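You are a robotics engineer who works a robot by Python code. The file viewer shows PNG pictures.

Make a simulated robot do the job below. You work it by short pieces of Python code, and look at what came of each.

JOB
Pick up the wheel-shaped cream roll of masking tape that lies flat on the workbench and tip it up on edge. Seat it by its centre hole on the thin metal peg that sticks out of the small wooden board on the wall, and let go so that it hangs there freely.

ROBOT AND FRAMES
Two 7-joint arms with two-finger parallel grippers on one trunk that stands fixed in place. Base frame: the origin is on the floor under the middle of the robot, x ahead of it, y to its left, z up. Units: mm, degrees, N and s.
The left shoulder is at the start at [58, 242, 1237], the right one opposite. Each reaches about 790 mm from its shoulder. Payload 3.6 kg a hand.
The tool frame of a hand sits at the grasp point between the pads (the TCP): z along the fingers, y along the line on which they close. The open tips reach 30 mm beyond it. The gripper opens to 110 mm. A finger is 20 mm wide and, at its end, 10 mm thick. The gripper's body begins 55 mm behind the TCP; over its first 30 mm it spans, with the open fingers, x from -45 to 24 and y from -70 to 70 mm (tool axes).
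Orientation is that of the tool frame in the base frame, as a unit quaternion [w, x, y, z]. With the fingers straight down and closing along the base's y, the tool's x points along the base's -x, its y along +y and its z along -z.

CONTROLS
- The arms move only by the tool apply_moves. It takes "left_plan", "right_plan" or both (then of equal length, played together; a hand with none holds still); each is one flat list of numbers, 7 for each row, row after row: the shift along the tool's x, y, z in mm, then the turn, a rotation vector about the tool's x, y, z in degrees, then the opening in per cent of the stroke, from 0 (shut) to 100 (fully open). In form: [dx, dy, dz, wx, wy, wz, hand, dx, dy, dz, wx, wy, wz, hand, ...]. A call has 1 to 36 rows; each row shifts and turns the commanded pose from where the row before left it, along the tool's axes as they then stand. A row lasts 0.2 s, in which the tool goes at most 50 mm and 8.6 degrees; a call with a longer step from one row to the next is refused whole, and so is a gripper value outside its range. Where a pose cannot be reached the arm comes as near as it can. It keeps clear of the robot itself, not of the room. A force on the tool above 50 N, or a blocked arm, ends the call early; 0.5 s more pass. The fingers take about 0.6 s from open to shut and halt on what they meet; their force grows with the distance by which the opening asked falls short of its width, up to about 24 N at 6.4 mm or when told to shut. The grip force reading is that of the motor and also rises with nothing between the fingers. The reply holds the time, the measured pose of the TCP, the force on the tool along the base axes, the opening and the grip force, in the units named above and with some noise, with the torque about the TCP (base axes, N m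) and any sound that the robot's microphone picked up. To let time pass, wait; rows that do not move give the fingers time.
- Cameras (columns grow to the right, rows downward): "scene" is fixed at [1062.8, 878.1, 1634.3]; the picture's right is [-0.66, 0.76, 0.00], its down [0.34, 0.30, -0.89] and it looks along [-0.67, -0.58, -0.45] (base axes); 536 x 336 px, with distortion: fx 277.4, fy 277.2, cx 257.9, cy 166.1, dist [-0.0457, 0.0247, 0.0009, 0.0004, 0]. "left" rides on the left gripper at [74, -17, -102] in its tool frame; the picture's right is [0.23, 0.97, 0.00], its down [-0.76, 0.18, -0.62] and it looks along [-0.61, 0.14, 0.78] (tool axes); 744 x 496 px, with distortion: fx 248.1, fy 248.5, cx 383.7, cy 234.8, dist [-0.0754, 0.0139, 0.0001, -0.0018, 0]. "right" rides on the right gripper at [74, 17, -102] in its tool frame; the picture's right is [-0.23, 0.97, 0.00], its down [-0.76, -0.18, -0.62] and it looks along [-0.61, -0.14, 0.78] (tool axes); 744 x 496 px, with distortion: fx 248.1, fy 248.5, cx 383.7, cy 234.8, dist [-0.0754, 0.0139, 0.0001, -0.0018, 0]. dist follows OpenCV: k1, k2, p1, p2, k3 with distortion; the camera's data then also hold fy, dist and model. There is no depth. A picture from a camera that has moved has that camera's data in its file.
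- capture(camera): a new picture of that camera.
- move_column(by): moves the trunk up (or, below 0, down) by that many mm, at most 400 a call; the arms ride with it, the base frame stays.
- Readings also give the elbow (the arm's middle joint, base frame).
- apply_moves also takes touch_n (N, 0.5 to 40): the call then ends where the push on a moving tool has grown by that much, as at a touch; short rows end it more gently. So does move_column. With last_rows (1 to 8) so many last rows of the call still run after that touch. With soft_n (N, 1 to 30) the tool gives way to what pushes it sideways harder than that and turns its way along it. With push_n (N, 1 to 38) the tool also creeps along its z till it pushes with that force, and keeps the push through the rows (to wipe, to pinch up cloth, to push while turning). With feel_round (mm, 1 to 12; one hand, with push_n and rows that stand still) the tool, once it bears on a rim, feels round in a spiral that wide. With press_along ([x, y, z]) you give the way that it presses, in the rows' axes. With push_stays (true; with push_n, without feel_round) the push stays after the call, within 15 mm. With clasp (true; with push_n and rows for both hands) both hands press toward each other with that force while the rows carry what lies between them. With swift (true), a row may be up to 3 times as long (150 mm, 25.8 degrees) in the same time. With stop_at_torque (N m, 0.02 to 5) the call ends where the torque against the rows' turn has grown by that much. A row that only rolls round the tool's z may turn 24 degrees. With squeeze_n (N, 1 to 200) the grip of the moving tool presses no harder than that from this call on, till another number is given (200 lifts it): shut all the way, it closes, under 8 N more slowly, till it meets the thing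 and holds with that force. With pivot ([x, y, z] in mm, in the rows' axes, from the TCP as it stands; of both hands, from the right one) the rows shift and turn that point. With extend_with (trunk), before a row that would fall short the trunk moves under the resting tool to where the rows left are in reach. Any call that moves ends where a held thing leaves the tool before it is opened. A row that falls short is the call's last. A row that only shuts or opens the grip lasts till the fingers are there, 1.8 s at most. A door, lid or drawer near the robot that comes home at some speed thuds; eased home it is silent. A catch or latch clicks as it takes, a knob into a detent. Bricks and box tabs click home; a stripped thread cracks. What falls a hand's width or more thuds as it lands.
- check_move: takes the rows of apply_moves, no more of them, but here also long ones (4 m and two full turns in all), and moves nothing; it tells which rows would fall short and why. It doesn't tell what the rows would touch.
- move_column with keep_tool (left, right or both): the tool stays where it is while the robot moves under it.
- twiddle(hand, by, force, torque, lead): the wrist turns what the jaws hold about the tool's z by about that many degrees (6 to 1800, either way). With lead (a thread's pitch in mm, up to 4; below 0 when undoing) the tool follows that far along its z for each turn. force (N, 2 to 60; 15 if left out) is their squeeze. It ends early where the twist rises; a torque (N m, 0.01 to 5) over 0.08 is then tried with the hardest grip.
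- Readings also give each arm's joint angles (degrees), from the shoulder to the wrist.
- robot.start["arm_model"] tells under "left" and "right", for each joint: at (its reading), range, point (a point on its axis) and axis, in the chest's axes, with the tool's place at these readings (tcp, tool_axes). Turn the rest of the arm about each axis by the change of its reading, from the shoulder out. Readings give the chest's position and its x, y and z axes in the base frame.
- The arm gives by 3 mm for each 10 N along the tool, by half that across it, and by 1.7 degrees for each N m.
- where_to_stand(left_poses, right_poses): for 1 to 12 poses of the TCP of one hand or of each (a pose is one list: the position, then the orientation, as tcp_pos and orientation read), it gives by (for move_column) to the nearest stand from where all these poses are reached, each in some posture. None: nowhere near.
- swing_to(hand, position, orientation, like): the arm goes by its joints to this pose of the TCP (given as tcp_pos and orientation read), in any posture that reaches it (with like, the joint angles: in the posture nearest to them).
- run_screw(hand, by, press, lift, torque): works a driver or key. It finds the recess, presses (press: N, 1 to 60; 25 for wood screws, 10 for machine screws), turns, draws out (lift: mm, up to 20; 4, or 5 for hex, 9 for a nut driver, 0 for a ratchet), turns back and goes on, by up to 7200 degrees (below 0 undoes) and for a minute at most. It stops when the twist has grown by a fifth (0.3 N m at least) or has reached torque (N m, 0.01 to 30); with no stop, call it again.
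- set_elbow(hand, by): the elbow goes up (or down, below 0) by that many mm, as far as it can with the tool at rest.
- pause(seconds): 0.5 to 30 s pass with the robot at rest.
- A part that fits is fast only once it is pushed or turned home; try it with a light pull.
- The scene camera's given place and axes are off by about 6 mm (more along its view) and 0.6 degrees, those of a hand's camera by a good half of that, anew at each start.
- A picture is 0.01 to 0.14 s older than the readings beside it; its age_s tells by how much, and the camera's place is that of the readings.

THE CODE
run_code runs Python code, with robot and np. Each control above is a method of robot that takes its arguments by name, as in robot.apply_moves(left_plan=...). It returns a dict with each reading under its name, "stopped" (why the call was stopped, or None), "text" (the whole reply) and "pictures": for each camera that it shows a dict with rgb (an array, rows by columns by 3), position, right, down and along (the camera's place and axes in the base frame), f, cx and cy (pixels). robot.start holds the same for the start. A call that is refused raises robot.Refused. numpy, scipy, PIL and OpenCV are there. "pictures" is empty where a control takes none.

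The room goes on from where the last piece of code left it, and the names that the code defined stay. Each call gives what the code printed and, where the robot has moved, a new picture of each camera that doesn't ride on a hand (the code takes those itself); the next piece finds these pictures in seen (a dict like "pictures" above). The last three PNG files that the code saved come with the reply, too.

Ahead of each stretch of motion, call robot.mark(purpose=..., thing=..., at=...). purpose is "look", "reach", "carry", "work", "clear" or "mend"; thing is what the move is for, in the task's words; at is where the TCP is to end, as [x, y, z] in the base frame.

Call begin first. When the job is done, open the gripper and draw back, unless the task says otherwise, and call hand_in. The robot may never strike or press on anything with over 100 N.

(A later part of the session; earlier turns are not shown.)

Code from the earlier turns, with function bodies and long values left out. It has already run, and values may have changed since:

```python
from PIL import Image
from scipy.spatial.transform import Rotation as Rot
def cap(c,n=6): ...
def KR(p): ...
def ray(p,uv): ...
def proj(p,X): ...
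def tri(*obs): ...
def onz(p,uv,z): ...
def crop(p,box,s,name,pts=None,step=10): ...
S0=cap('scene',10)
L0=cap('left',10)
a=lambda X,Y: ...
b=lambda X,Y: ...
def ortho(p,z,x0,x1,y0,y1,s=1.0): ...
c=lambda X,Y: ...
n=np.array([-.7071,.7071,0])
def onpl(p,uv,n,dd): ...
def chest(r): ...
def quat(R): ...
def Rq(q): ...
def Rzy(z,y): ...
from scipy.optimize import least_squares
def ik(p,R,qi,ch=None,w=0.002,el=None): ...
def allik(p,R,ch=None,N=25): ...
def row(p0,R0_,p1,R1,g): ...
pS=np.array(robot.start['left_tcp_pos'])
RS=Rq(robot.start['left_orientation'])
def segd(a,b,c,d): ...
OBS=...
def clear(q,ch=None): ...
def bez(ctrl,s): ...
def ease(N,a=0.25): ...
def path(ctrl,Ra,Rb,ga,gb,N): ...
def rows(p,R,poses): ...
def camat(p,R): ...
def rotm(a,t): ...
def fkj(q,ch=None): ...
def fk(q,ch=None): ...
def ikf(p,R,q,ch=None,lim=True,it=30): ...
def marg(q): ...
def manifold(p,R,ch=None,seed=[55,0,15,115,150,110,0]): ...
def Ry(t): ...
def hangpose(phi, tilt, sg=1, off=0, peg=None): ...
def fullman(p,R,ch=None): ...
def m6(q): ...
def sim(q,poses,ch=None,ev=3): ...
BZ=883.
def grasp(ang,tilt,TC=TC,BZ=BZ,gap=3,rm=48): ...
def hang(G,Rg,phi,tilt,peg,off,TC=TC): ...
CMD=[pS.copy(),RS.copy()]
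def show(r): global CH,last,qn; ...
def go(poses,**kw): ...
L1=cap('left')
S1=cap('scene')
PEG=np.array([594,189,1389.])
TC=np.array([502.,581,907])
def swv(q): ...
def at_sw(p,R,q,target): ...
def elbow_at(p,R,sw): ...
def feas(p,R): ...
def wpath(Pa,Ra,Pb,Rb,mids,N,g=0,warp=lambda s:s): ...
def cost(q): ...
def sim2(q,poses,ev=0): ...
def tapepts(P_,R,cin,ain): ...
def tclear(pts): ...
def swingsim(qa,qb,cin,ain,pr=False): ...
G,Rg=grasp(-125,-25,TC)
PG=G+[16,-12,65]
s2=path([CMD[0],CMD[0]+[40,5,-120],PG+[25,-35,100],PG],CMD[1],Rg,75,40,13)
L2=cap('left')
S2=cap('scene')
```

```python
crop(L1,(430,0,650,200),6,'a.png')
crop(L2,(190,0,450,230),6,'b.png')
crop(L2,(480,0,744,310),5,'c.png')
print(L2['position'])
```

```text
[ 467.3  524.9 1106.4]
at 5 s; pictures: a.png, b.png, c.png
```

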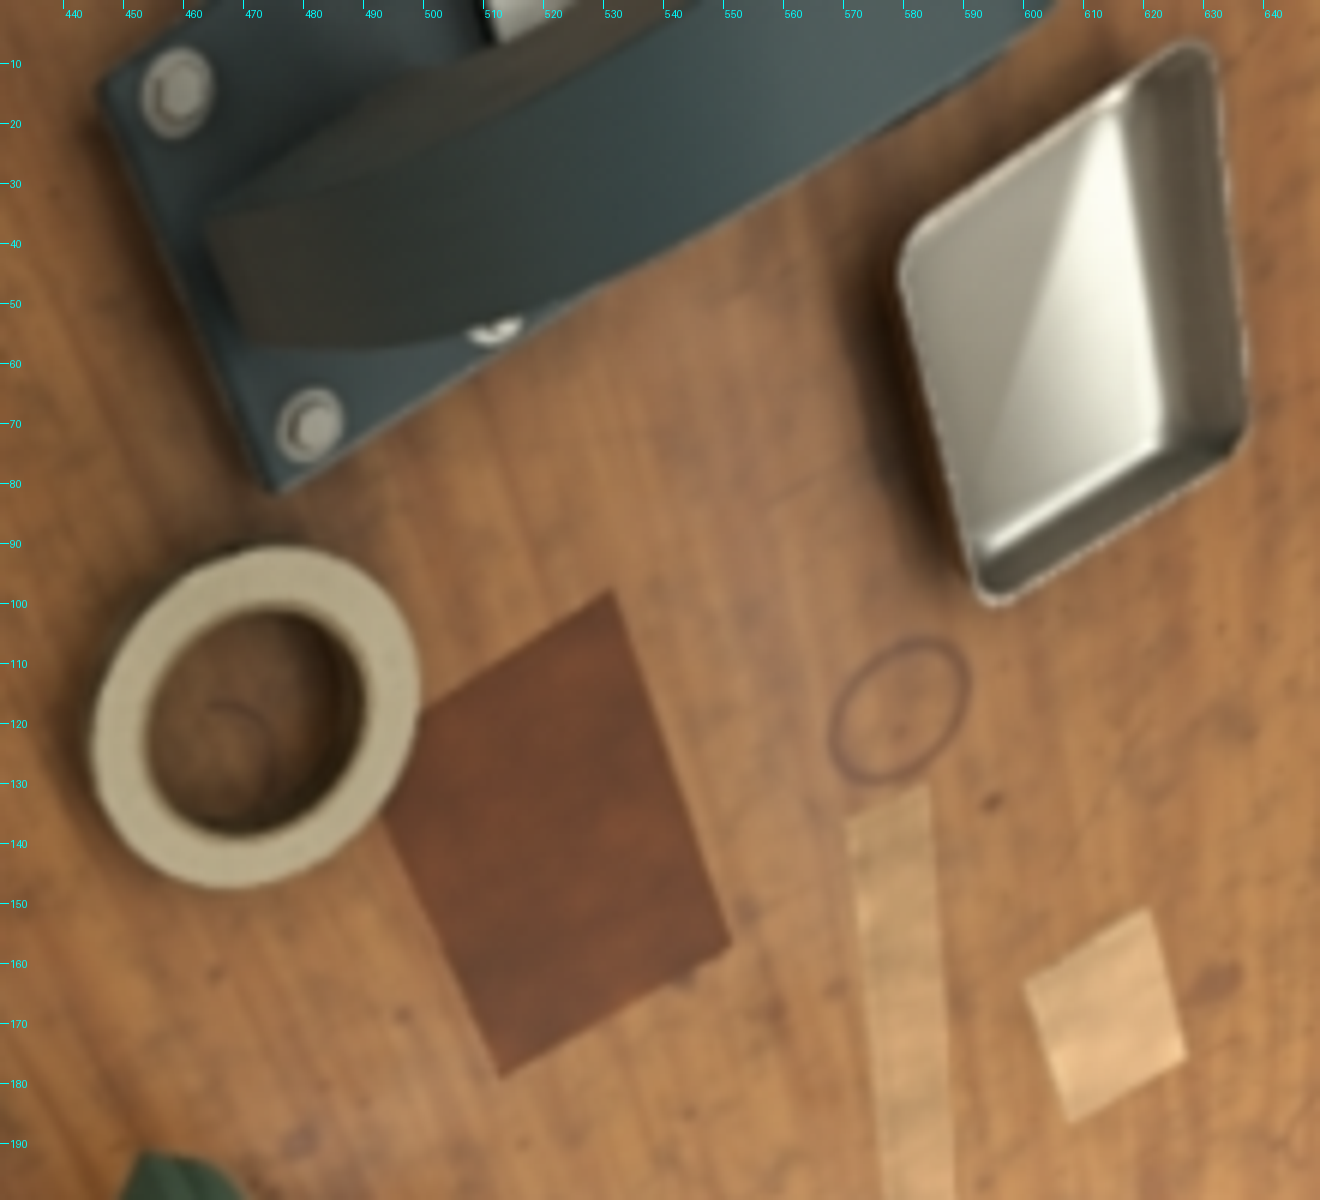

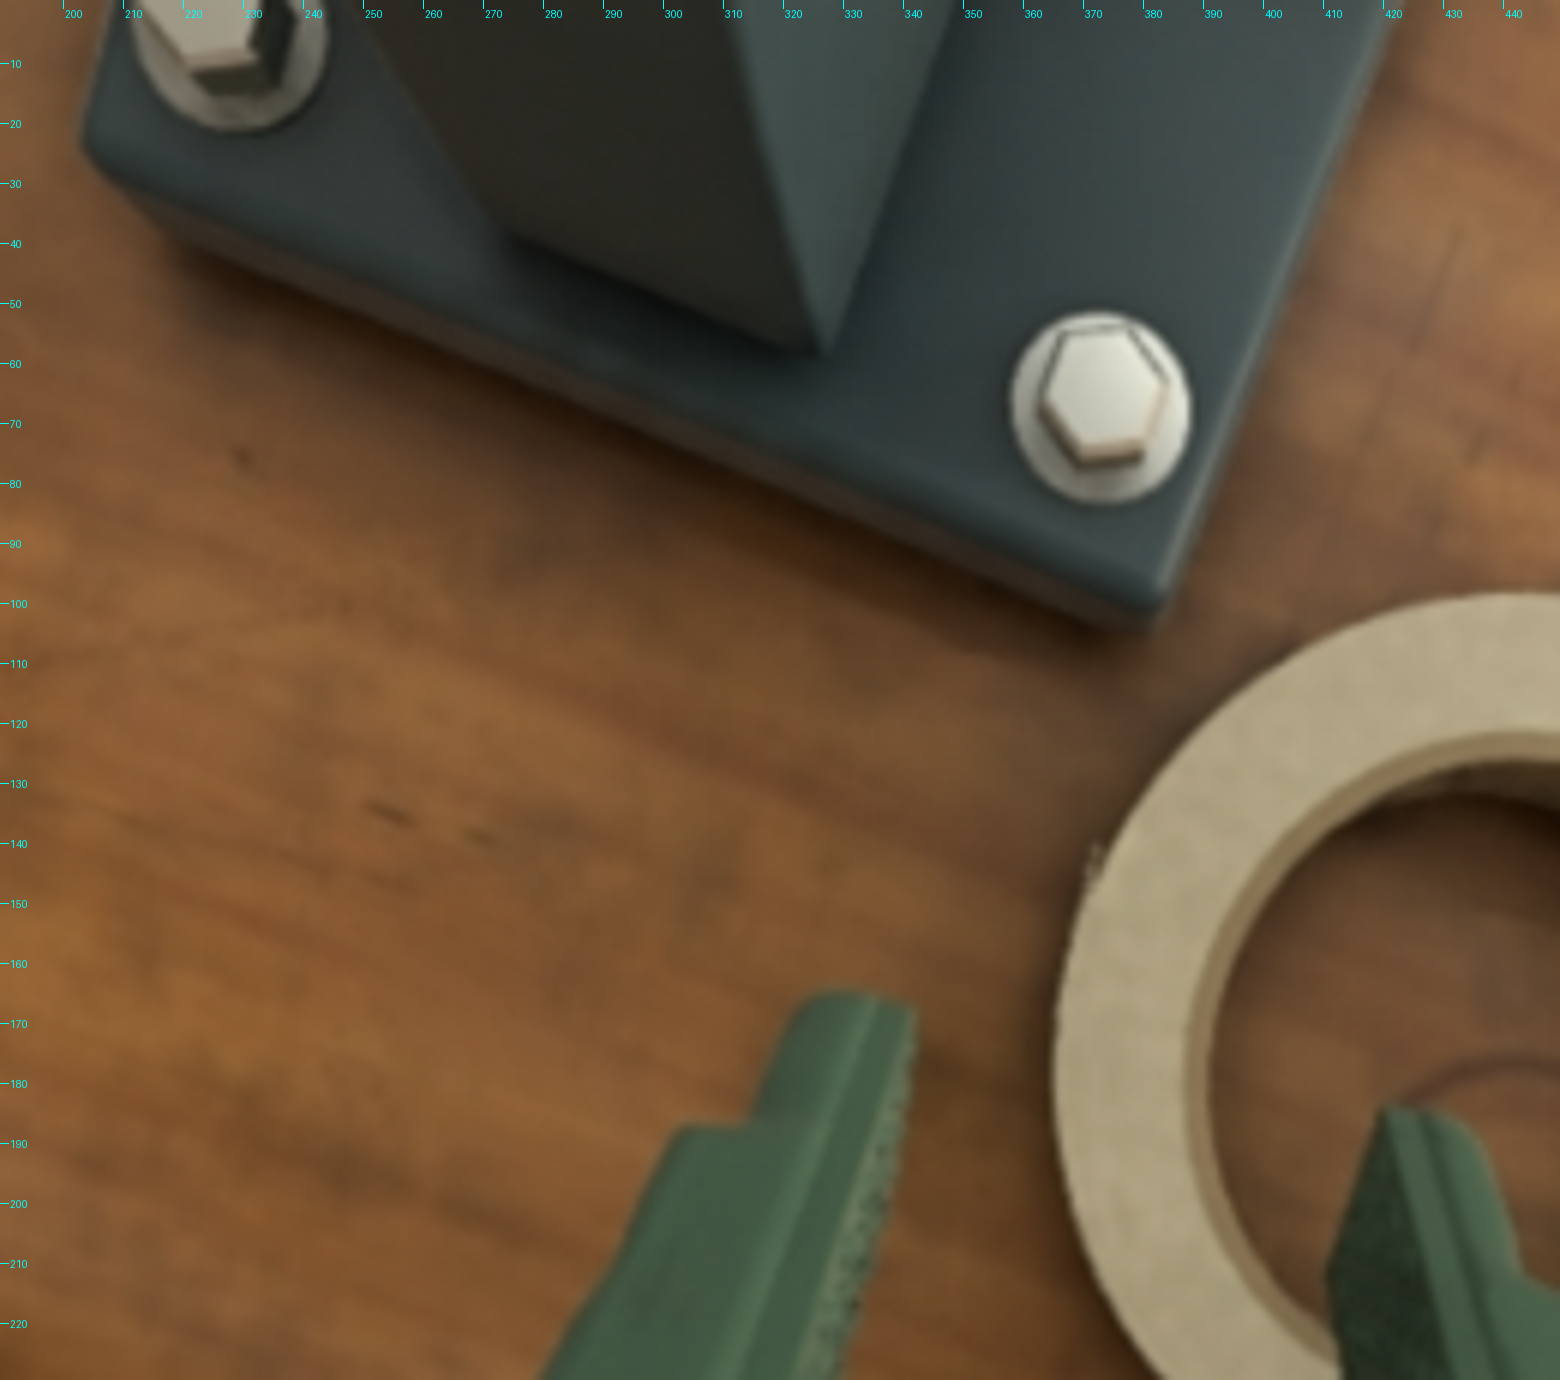

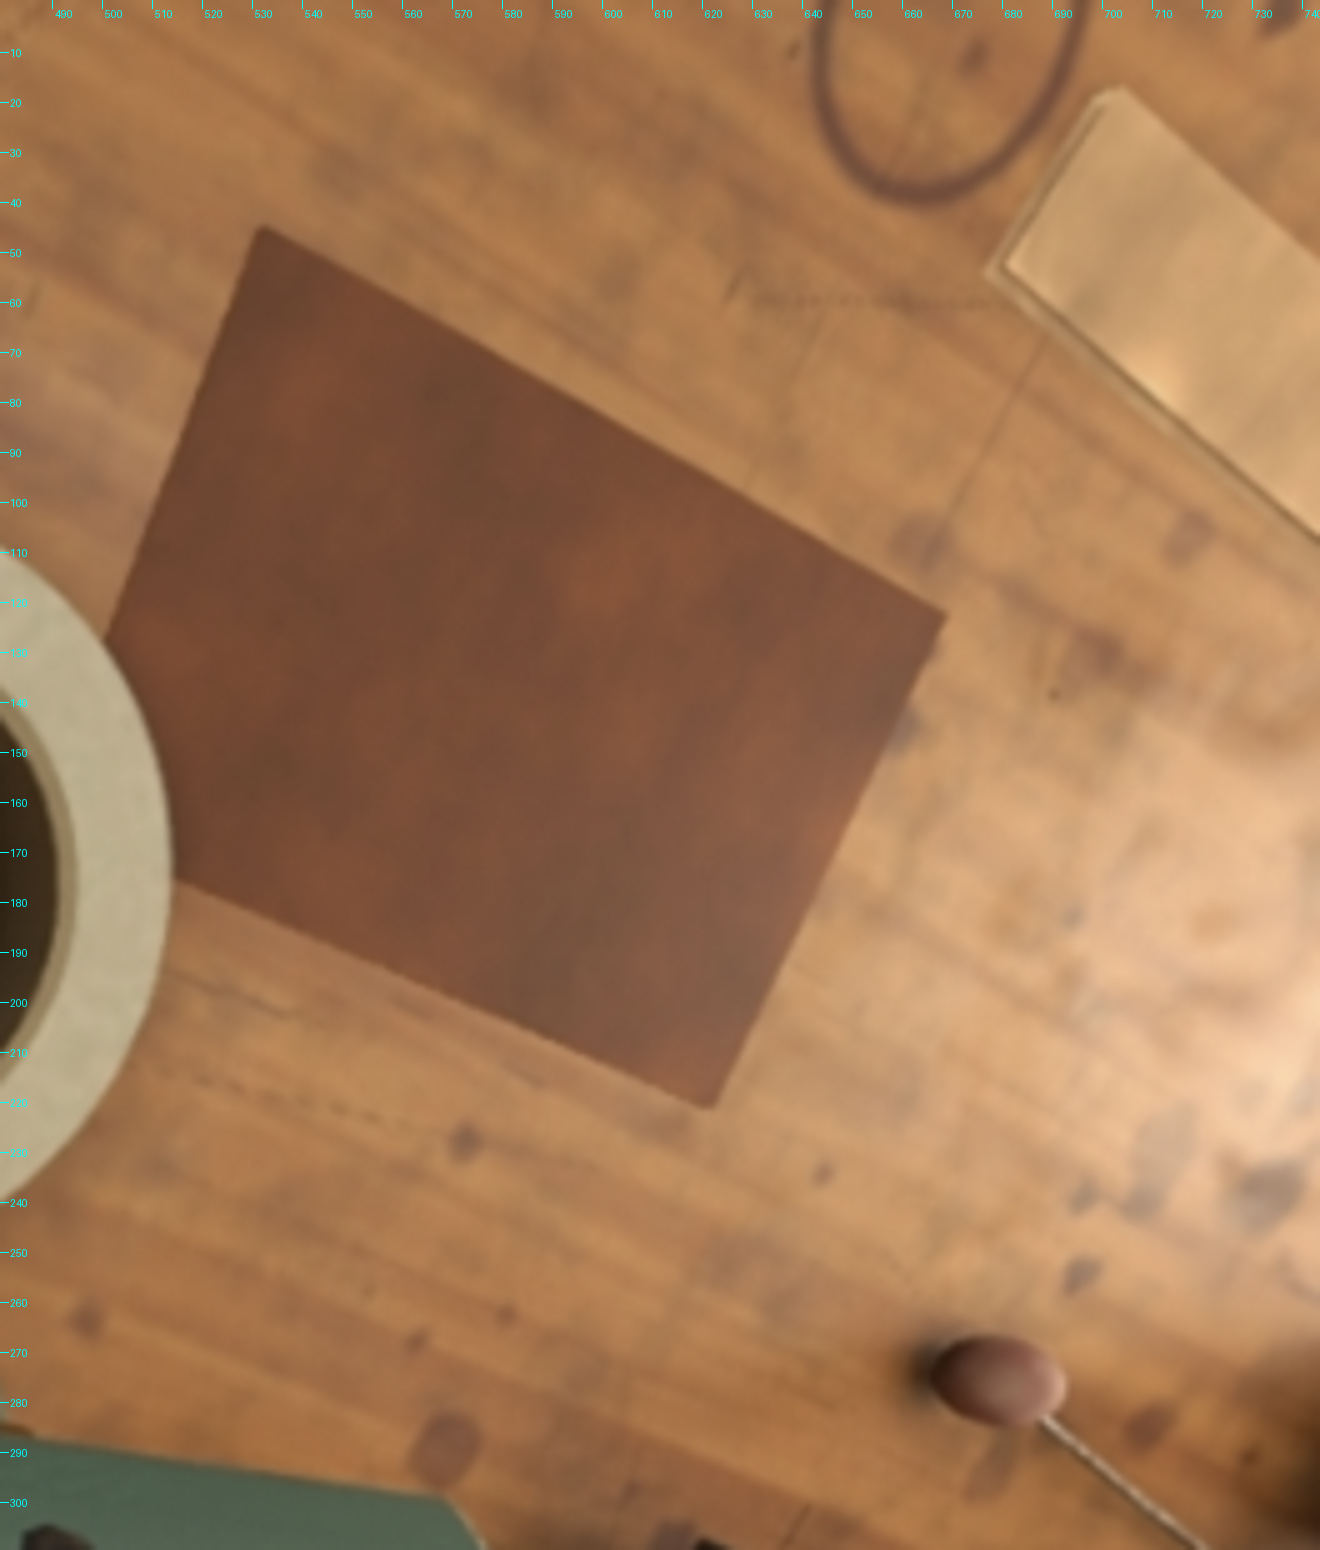

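```python
POSE={'L0':(pS,RS,110.1),'L1':(np.array([485.1,382.6,1364.2]),Rq([-0.002,0.015,1.0,0.0]),83.9),'L2':(np.array(last['left_tcp_pos']),Rq(last['left_orientation']),43.2)}
def tips(k):
    p,R,w=POSE[k];return np.array([p+R@[x,s*w/2,30] for s in(-1,1) for x in(-10,10)])
ims=[]
for k,Lk in (('L0',L0),('L1',L1),('L2',L2)):
    p,R,w=POSE[k];print(k,(R.T@(Lk['position']-p)).round(1),proj(Lk,tips(k)).round(1).tolist())
    crop(Lk,(240,140,510,235),5,'t.png',proj(Lk,tips(k)));ims.append(np.array(Image.open('t.png')))
A=np.concatenate(ims,0)
ims=[]
for k,Sk,bx in (('L0',S0,(280,60,340,110)),('L1',S1,(235,100,295,150)),('L2',S2,(262,235,322,285))):
    crop(Sk,bx,10,'t.png',proj(Sk,tips(k)));ims.append(np.array(Image.open('t.png')))
Image.fromarray(A).save('d.png');Image.fromarray(np.concatenate(ims,1)).save('e.png')
import os;os.remove('t.png')
```

```text
L0 [  73.5  -18.2 -101.4] [[292.5, 193.4], [292.9, 162.5], [462.0, 226.7], [475.2, 201.5]]
L1 [  74.7  -15.6 -101.3] [[310.6, 198.3], [312.4, 168.2], [440.2, 223.6], [452.0, 197.7]]
L2 [  72.8  -16.5 -102.4] [[345.4, 202.1], [350.3, 172.6], [412.3, 215.4], [422.2, 188.2]]
at 5 s; pictures: d.png, e.png
```

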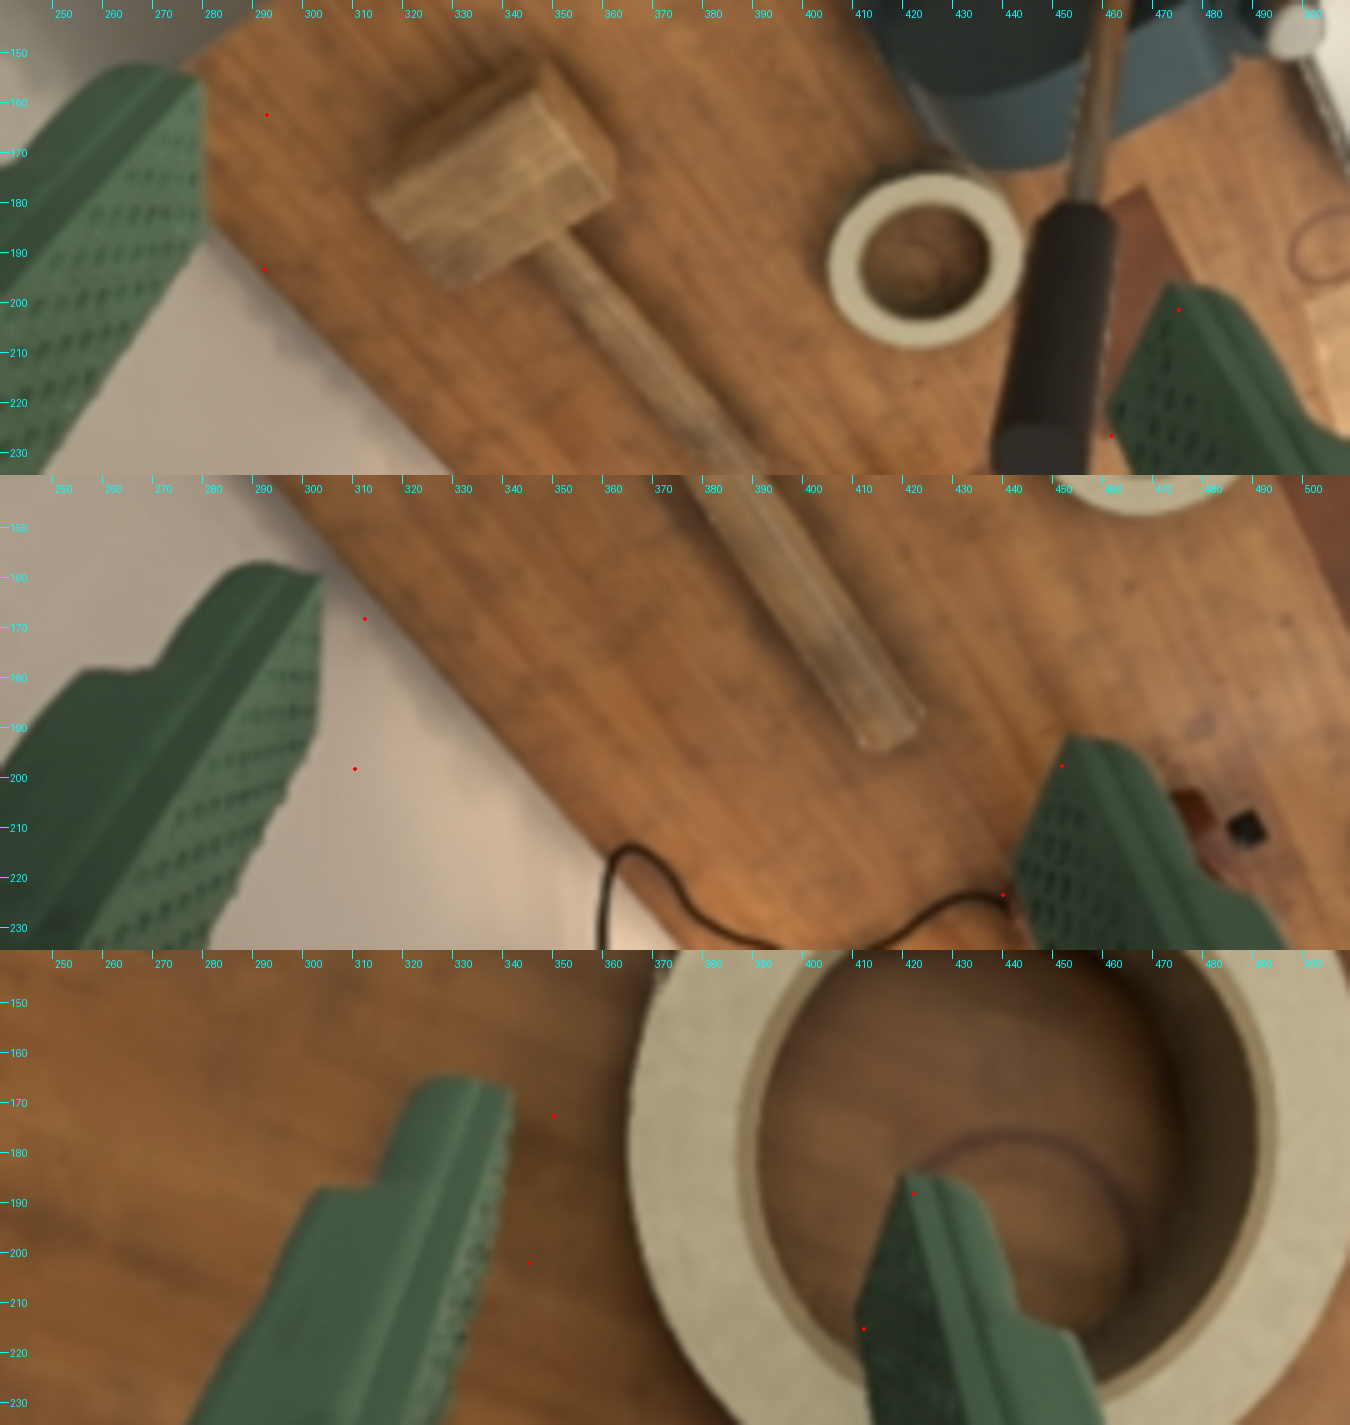

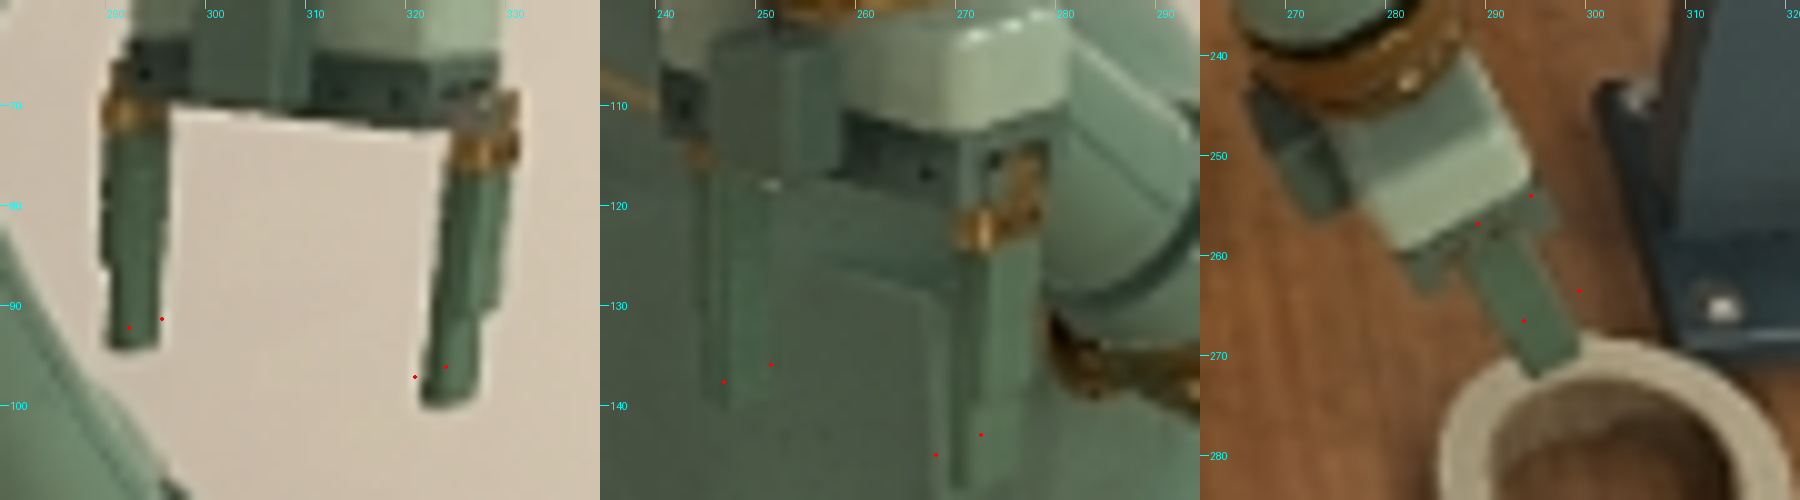

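```python
def cc(x0,y0,s,ox=0,oy=0): return lambda X,Y:(x0+(X-ox)/s-.5,y0+(Y-oy)/s-.5)
l1=cc(430,0,6);l2a=cc(190,0,6);l2b=cc(480,0,5);h=cc(0,0,2)
CAM={'S':S0,'L0':L0,'L1':L1,'L2':L2}
FE={
'leather1':{'S':a(755,984),'L0':b(1012,702),'L1':l1(611,588),'L2':l2b(261,223)},
'leather2':{'L1':l1(733,944),'L2':l2b(947,616)},
'leather3':{'L1':l1(501,1079),'L2':l2b(711,1111)},
'ringspot':{'S':a(1009,1168),'L1':l1(900,729),'L2':l2b(973,57)},
'ring':{'S':a(1005,1154),'L0':b(1237,775),'L1':l1(900,710)},
'spot':{'S':a(443,1106),'L0':b(742,938),'L1':l1(215,973),'L2':l2b(86,1321)},
'spot2':{'S':a(595,1215),'L1':l1(403,1014),'L2':l2b(465,1141)},
'spot3':{'L0':b(1316,832),'L1':l1(992,802)},
'sq1':{'L0':b(1445,903),'L1':l1(1149,906)},'sq2':{'L0':b(1493,998),'L1':l1(1188,1056)},'sq3':{'L0':b(1410,1043),'L1':l1(1070,1124)},'sq4':{'L0':b(1359,950),'L1':l1(1023,983)},
'bolt':{'S':a(565,811),'L1':l1(316,428),'L2':l2a(1103,386)},
'bolt2':{'S':a(516,686),'L0':b(674,420),'L1':l1(182,93)},
'tape':{'S':tuple(proj(S0,[502.7,582,907.5])[0]),'L0':tuple(proj(L0,[507.3,581.3,907.5])[0]),'L1':tuple(proj(L1,[501.3,581.4,907.5])[0]),'L2':tuple(proj(L2,[499.1,584.5,907])[0])},
'ram':{'S':a(811,457),'L0':b(1196,515)},
'lever':{'S':a(593,68),'L0':b(888,1030)},
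'plate1':{'S':a(812,669),'L0':b(1096,180)},
'corner':{'S':(610/3-.5,689/3-.5),'L1':h(493,171)},
'm1':{'S':a(246,617),'L0':b(285,590),'L1':h(729,117)},
'm2':{'S':a(65,620),'L0':b(85,722),'L1':h(633,197)},
'pegb':{'S':c(420,474),'L1':(56,337.5)},
'pegt':{'S':c(648,437),'L1':(67.7,329.3)},
}
d0=cc(240,140,5);d1=cc(240,140,5,0,475);d2=cc(240,140,5,0,950)
FT=[(110.1,-1,1,d0(203,78)),(110.1,-1,-1,d0(206,238)),(110.1,1,1,d0(1167,282)),(110.1,1,-1,d0(1105,410)),
(83.9,-1,1,d1(324,576)),(83.9,-1,-1,d1(318,730)),(83.9,1,1,d1(1067,734)),(83.9,1,-1,d1(1011,866)),
(43.6,-1,1,d2(514,1087)),(43.6,1,1,d2(901,1171)),(43.6,1,-1,d2(855,1308))]
e0=cc(280,60,10);e1=cc(235,100,10,600);e2=cc(262,235,10,1200)
FS=[('L0',1,-1,e0(420,406)),('L0',-1,1,e0(159,346)),('L1',1,-1,e1(935,487)),('L1',-1,-1,e1(722,411))]
CT=np.array([74,-17,-102.])
def toolR(p):
    al=np.array([-.61,.14,.78]);al/=np.linalg.norm(al);ri=np.array([17,74,0.]);ri/=np.linalg.norm(ri)
    return None
MC=np.mean([KR(CAM[k])[1]@POSE[k][1] for k in POSE],0);u_,_,v_=np.linalg.svd(MC);MC=u_@v_
def toolof(p):
    R=KR(p)[1].T@MC;return p['position']-R@CT,R
def adj(p,*ds):
    K,R=KR(p);d=dict(p);pos=np.array(p['position'],float)
    for x in ds:
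        pos=pos+R.T@x[:3];R=Rot.from_rotvec(np.radians(x[3:6])).as_matrix()@R
    d['position']=pos;d['right'],d['down'],d['along']=R;return d
def BA(extra=None):
    global SOL,XS,AC
    names=list(FE);views=[k for k in CAM if k!='S']
    X0=np.array([tri(*[(CAM[k],uv) for k,uv in FE[f].items()])[0] for f in names])
    nv=15+6*len(views)
    def cams(x):
        C={'S':adj(CAM['S'],x[:6])}
        for i,k in enumerate(views): C[k]=adj(CAM[k],x[6:12],x[15+6*i:21+6*i])
        return C
    def f(x):
        C=cams(x);X=x[nv:].reshape(-1,3);r=[x[:3]/[4,4,8],x[3:6]/.45,x[6:9]/[2.5,2.5,4],x[9:12]/.3,x[12:15]/[2.5,2,.5]]
        for i in range(len(views)): r+=[x[15+6*i:18+6*i]/.6,x[18+6*i:21+6*i]/.1]
        for k in C:
            idx=[i for i,nm in enumerate(names) if k in FE[nm]]
            r.append(((proj(C[k],X[idx])-[FE[names[i]][k] for i in idx])/.5).ravel())
        c0=adj(L0,x[6:12]);p,R=toolof(L0)
        r.append(((proj(c0,[p+R@[sx*(10+x[14]),s*(w+x[13])/2,30+x[12]] for w,s,sx,uv in FT])-[t[3] for t in FT])/1.0).ravel())
        for k,s,sx,uv in FS:
            p,R=toolof(CAM[k]);r.append((proj(C['S'],p+R@[sx*10,s*(POSE[k][2]+x[13])/2,30+x[12]])[0]-uv)/.6)
        zb=X[[names.index(k) for k in('ringspot','ring','spot','spot2','spot3','corner')],2];r.append((zb-zb.mean())/.5)
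        return np.concatenate(r)
    s=least_squares(f,np.concatenate([np.zeros(nv),X0.ravel()]),loss='soft_l1',f_scale=1.5)
    SOL=s.x;sd=np.sqrt(np.diag(np.linalg.inv(s.jac.T@s.jac)));AC=cams(s.x)
    print('rms',np.sqrt(np.mean(s.fun**2)),'scene',s.x[:6].round(2),'hand',s.x[6:12].round(2),'tips',s.x[12:15].round(1))
    XS={nm:s.x[nv+3*i:nv+3*i+3] for i,nm in enumerate(names)}
    for i,nm in enumerate(names): print(nm,XS[nm].round(1),sd[nv+3*i:nv+3*i+3].round(1))
BA()
ortho(AC['L2'],XS['tape'][2],420,590,500,670,5).save('b.png')
ortho(AC['S'],XS['tape'][2],420,590,500,670,5).save('a.png')
print(AC['L2']['position'],AC['S']['position'])
```

```text
rms 0.4098309543918679 scene [ 0.71 -2.02  6.37 -0.48  0.01  0.13] hand [ 2.66  3.32  6.87 -0.24 -0.08 -0.18] tips [-0.1  1.3 -0.4]
leather1 [432.6 693.6 899.2] [1.1 1.4 2.4]
leather2 [538.7 811.9 899.5] [1.6 3.7 3.4]
leather3 [613.2 746.9 898.5] [2.5 3.5 3.9]
ringspot [450.  828.8 897.6] [1.3 1.8 2.3]
ring [443.4 825.  897.7] [1.5 1.6 2.3]
spot [596.1 610.2 897.8] [1.4 1.1 2.3]
spot2 [595.8 692.9 897.7] [1.4 1.4 2.3]
spot3 [463.7 883.7 897.7] [1.7 2.1 2.3]
sq1 [483.1 975.4 901.9] [2.2 5.8 5.8]
sq2 [ 534.8 1046.7  899.5] [2.8 6.9 6.2]
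sq3 [ 575.8 1018.1  897.9] [3.1 7.  6.6]
sq4 [524.7 950.  896.6] [2.5 5.9 6.2]
bolt [411.1 564.5 919.8] [1.2 1.  3.1]
bolt2 [341.6 492.8 919.8] [1.2 1.2 3.1]
tape [501.  579.7 923.6] [1.  1.  2.8]
ram [ 282.2  620.9 1117.3] [1.2 1.3 2.4]
lever [ 344.7  497.1 1330.1] [1.2 1.  2.2]
plate1 [213.8 624.  923.8] [1.4 1.6 3.2]
corner [526.1 113.9 897.7] [1.7 1.9 2.3]
m1 [436.4 345.9 953.7] [1.2 1.2 3.2]
m2 [514.8 268.2 957.2] [1.4 1.3 3.2]
pegb [ 594.2  196.  1389.2] [1.6 1.6 2.4]
pegt [ 567.9  223.4 1395. ] [1.5 1.5 2.3]
[ 473.200917    526.00744254 1100.77446753] [1057.35869717  874.31467855 1633.22391579]
at 5 s; pictures: b.png, a.png
```

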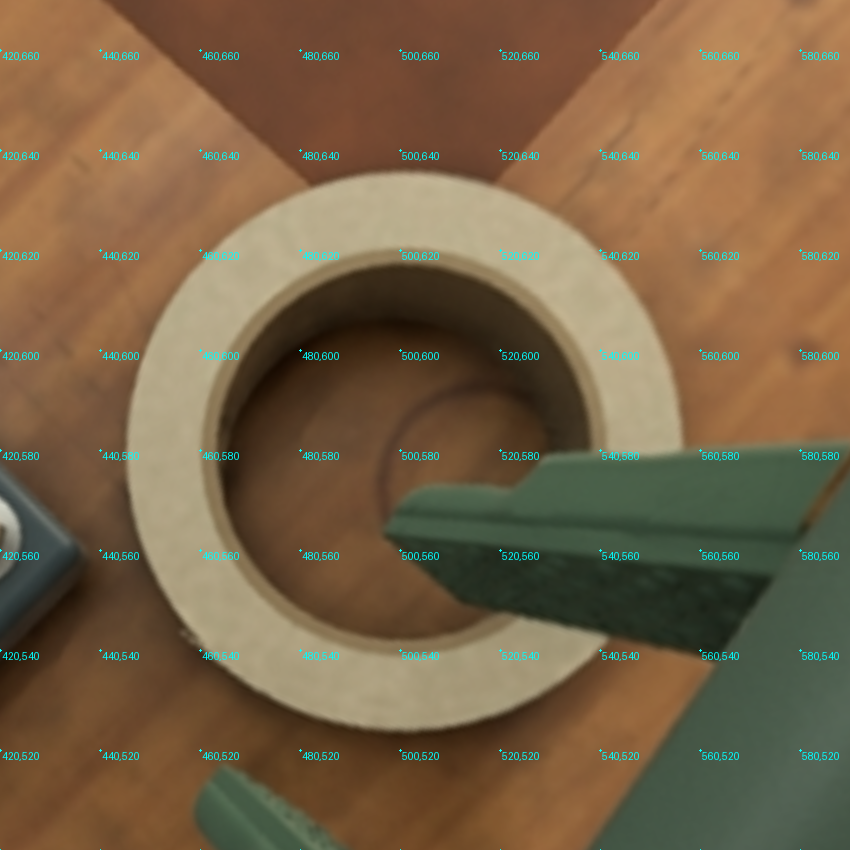

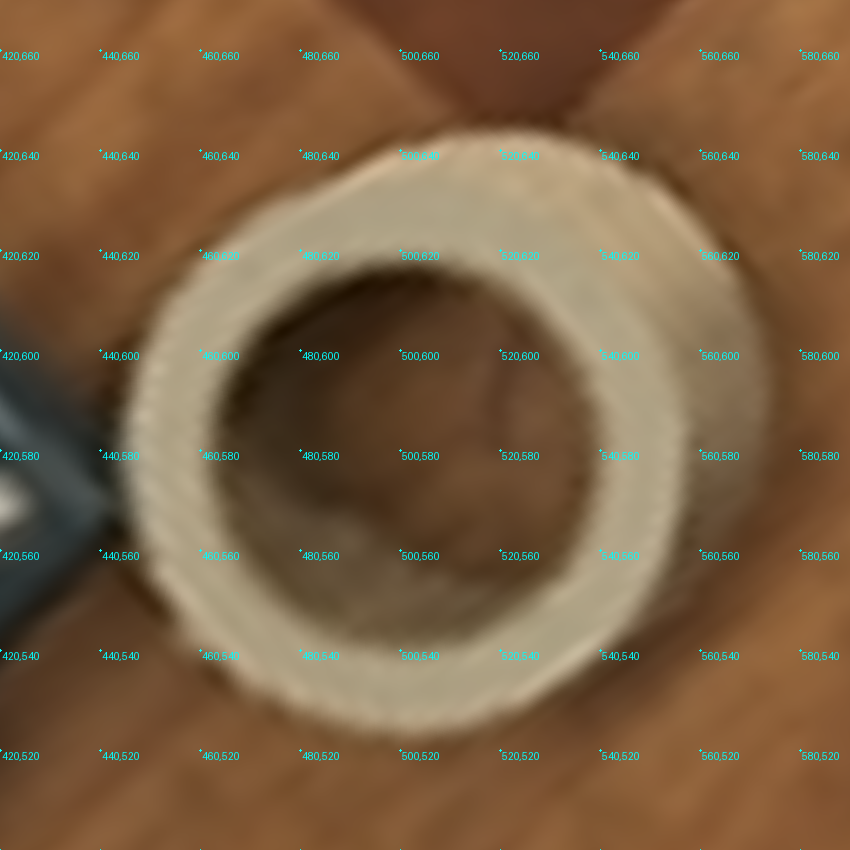

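```python
TC=np.array([501,579.7,923.6]);BZ=899.
for k in('lever','pressTop','pressCol','mallet'):
    A_,B_,r_=OBS[k];OBS[k]=(A_+[-1,-3,12],B_+[-1,-3,14],r_)
PEG=XS['pegb'].copy();OBS['peg']=(PEG,XS['pegt'],3)
G,Rg=grasp(-125,-25,TC,BZ,3,46.3);print(G)
s3=path([CMD[0],G+[2,-1,25],G],CMD[1],Rg,40,36,4)
r=go(s3)
def capl(): 
    p=cap('left');return p,adj(p,SOL[6:12])
L3,L3a=capl()
crop(L3,(200,40,600,320),3,'a.png',step=50)
print(toolof(L3)[0])
ortho(L3a,TC[2],420,590,500,670,5).save('b.png')
```

```text
[480.70371918 537.38974537 933.41541623]
rows 4 max step 18.3 0.0
clock: 6.5
left_tcp_pos: [482.3, 536.0, 933.6]
left_orientation: [-0.208, 0.294, 0.931, 0.065]
left_wrist_force: [0.8, 0.0, -0.8]
left_ft_torque: [0.0, 0.04, 0.01]
left_gripper_width: 40.3
left_grasp_force: 0.0
left_joint angles: [84.3, 1.5, 97.0, 51.7, 41.0, 94.6, 67.4]
left_elbow: [362.3, 277.1, 1166.3]
left joints allow a turn about the tool's z of: [260.0, -110.0]
trunk travel left (down, up): [-352.0, 411.0]
chest position: [38.7, 0.1, 1239.5]
chest axes: [[0.9945, 0.0, -0.1049], [0.0, 1.0, 0.0], [0.1049, 0.0, 0.9945]]
stopped None clear (34, 'cam', 'pressCol', 'wall', 186, 'upper')
cmd [480.7 537.4 933.4] rot err [0.05 0.16 0.06]
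[481.8340989  534.93039585 933.10190624]
at 7 s; pictures: scene, a.png, b.png
```

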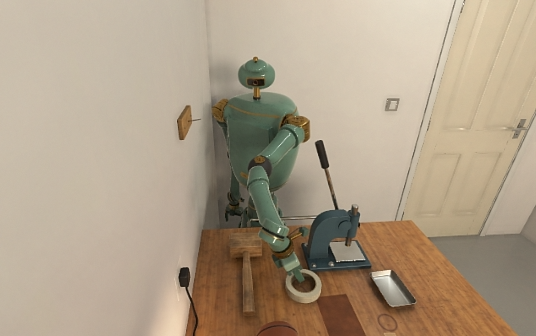

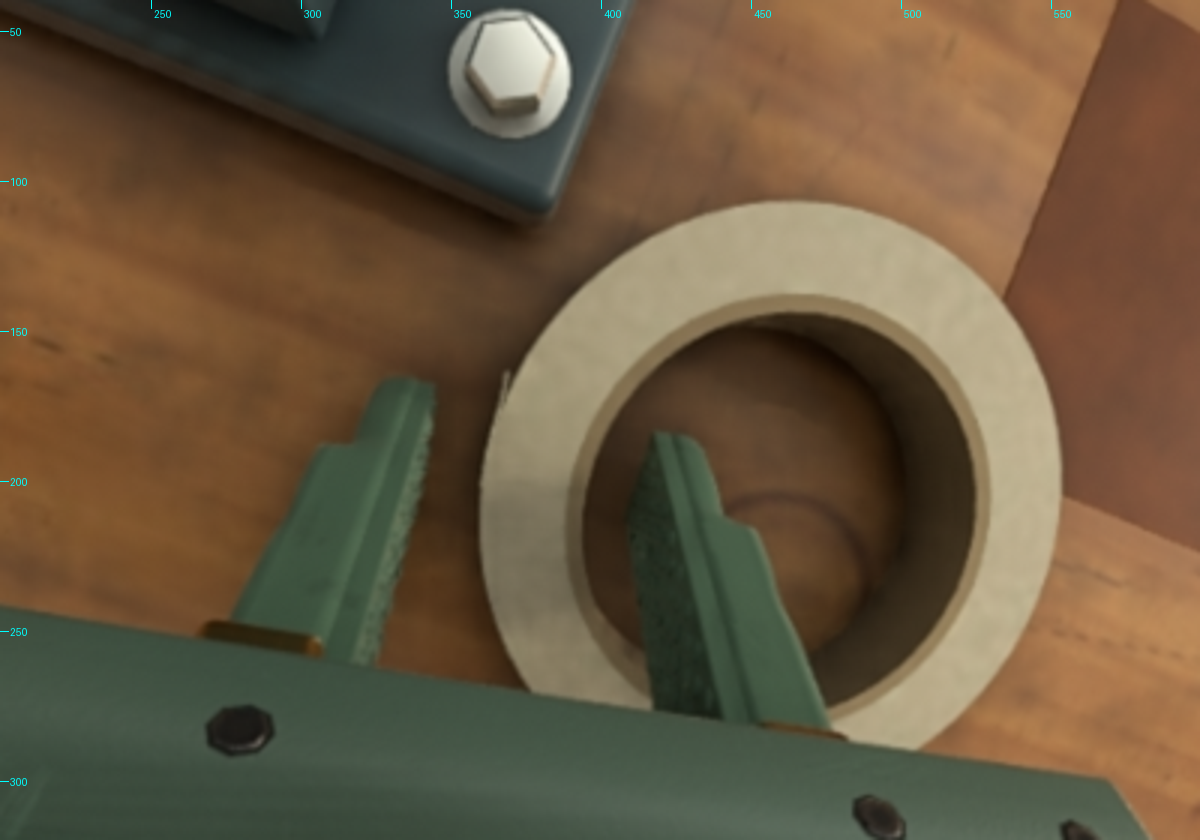

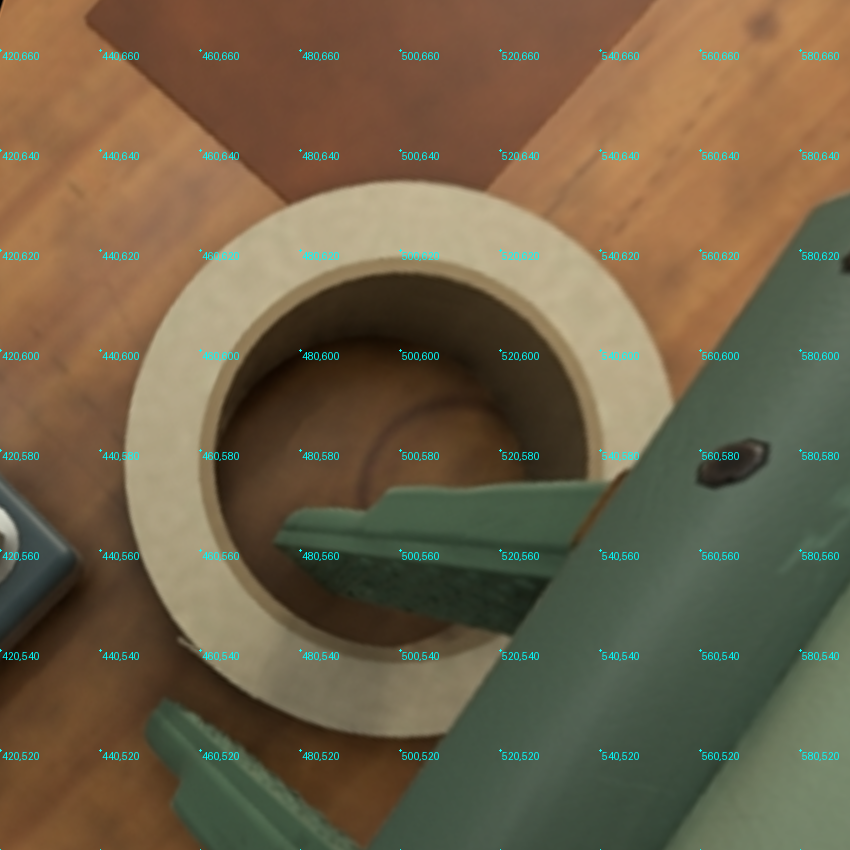

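```python
r=go([(CMD[0],CMD[1],0)])
L4,L4a=capl()
crop(L4,(200,40,600,320),3,'a.png',step=50)
print(toolof(L4)[0])
ortho(L4a,TC[2],420,590,500,670,5).save('b.png')
```

```text
rows 1 max step 0.0 0.0
clock: 7.1
left_tcp_pos: [482.5, 536.0, 933.6]
left_orientation: [-0.208, 0.294, 0.931, 0.065]
left_wrist_force: [-0.2, 0.7, 0.6]
left_mean force: [-0.12, -0.2, -0.04]
left_ft_torque: [-0.03, -0.02, -0.01]
left_gripper_width: 17.6
left_grasp_force: 23.6
left_joint angles: [84.3, 1.6, 97.0, 51.5, 41.0, 94.7, 67.5]
left_elbow: [362.3, 277.1, 1166.3]
left joints allow a turn about the tool's z of: [260.0, -110.0]
trunk travel left (down, up): [-352.0, 411.0]
chest position: [38.6, -0.0, 1239.5]
chest axes: [[0.9945, 0.0, -0.1048], [0.0, 1.0, 0.0001], [0.1048, 0.0, 0.9945]]
stopped None clear (34, 'cam', 'pressCol', 'wall', 186, 'upper')
cmd [480.7 537.4 933.4] rot err [0.05 0.16 0.06]
[482.08528412 534.91959922 933.09044835]
at 7 s; pictures: scene, a.png, b.png
```

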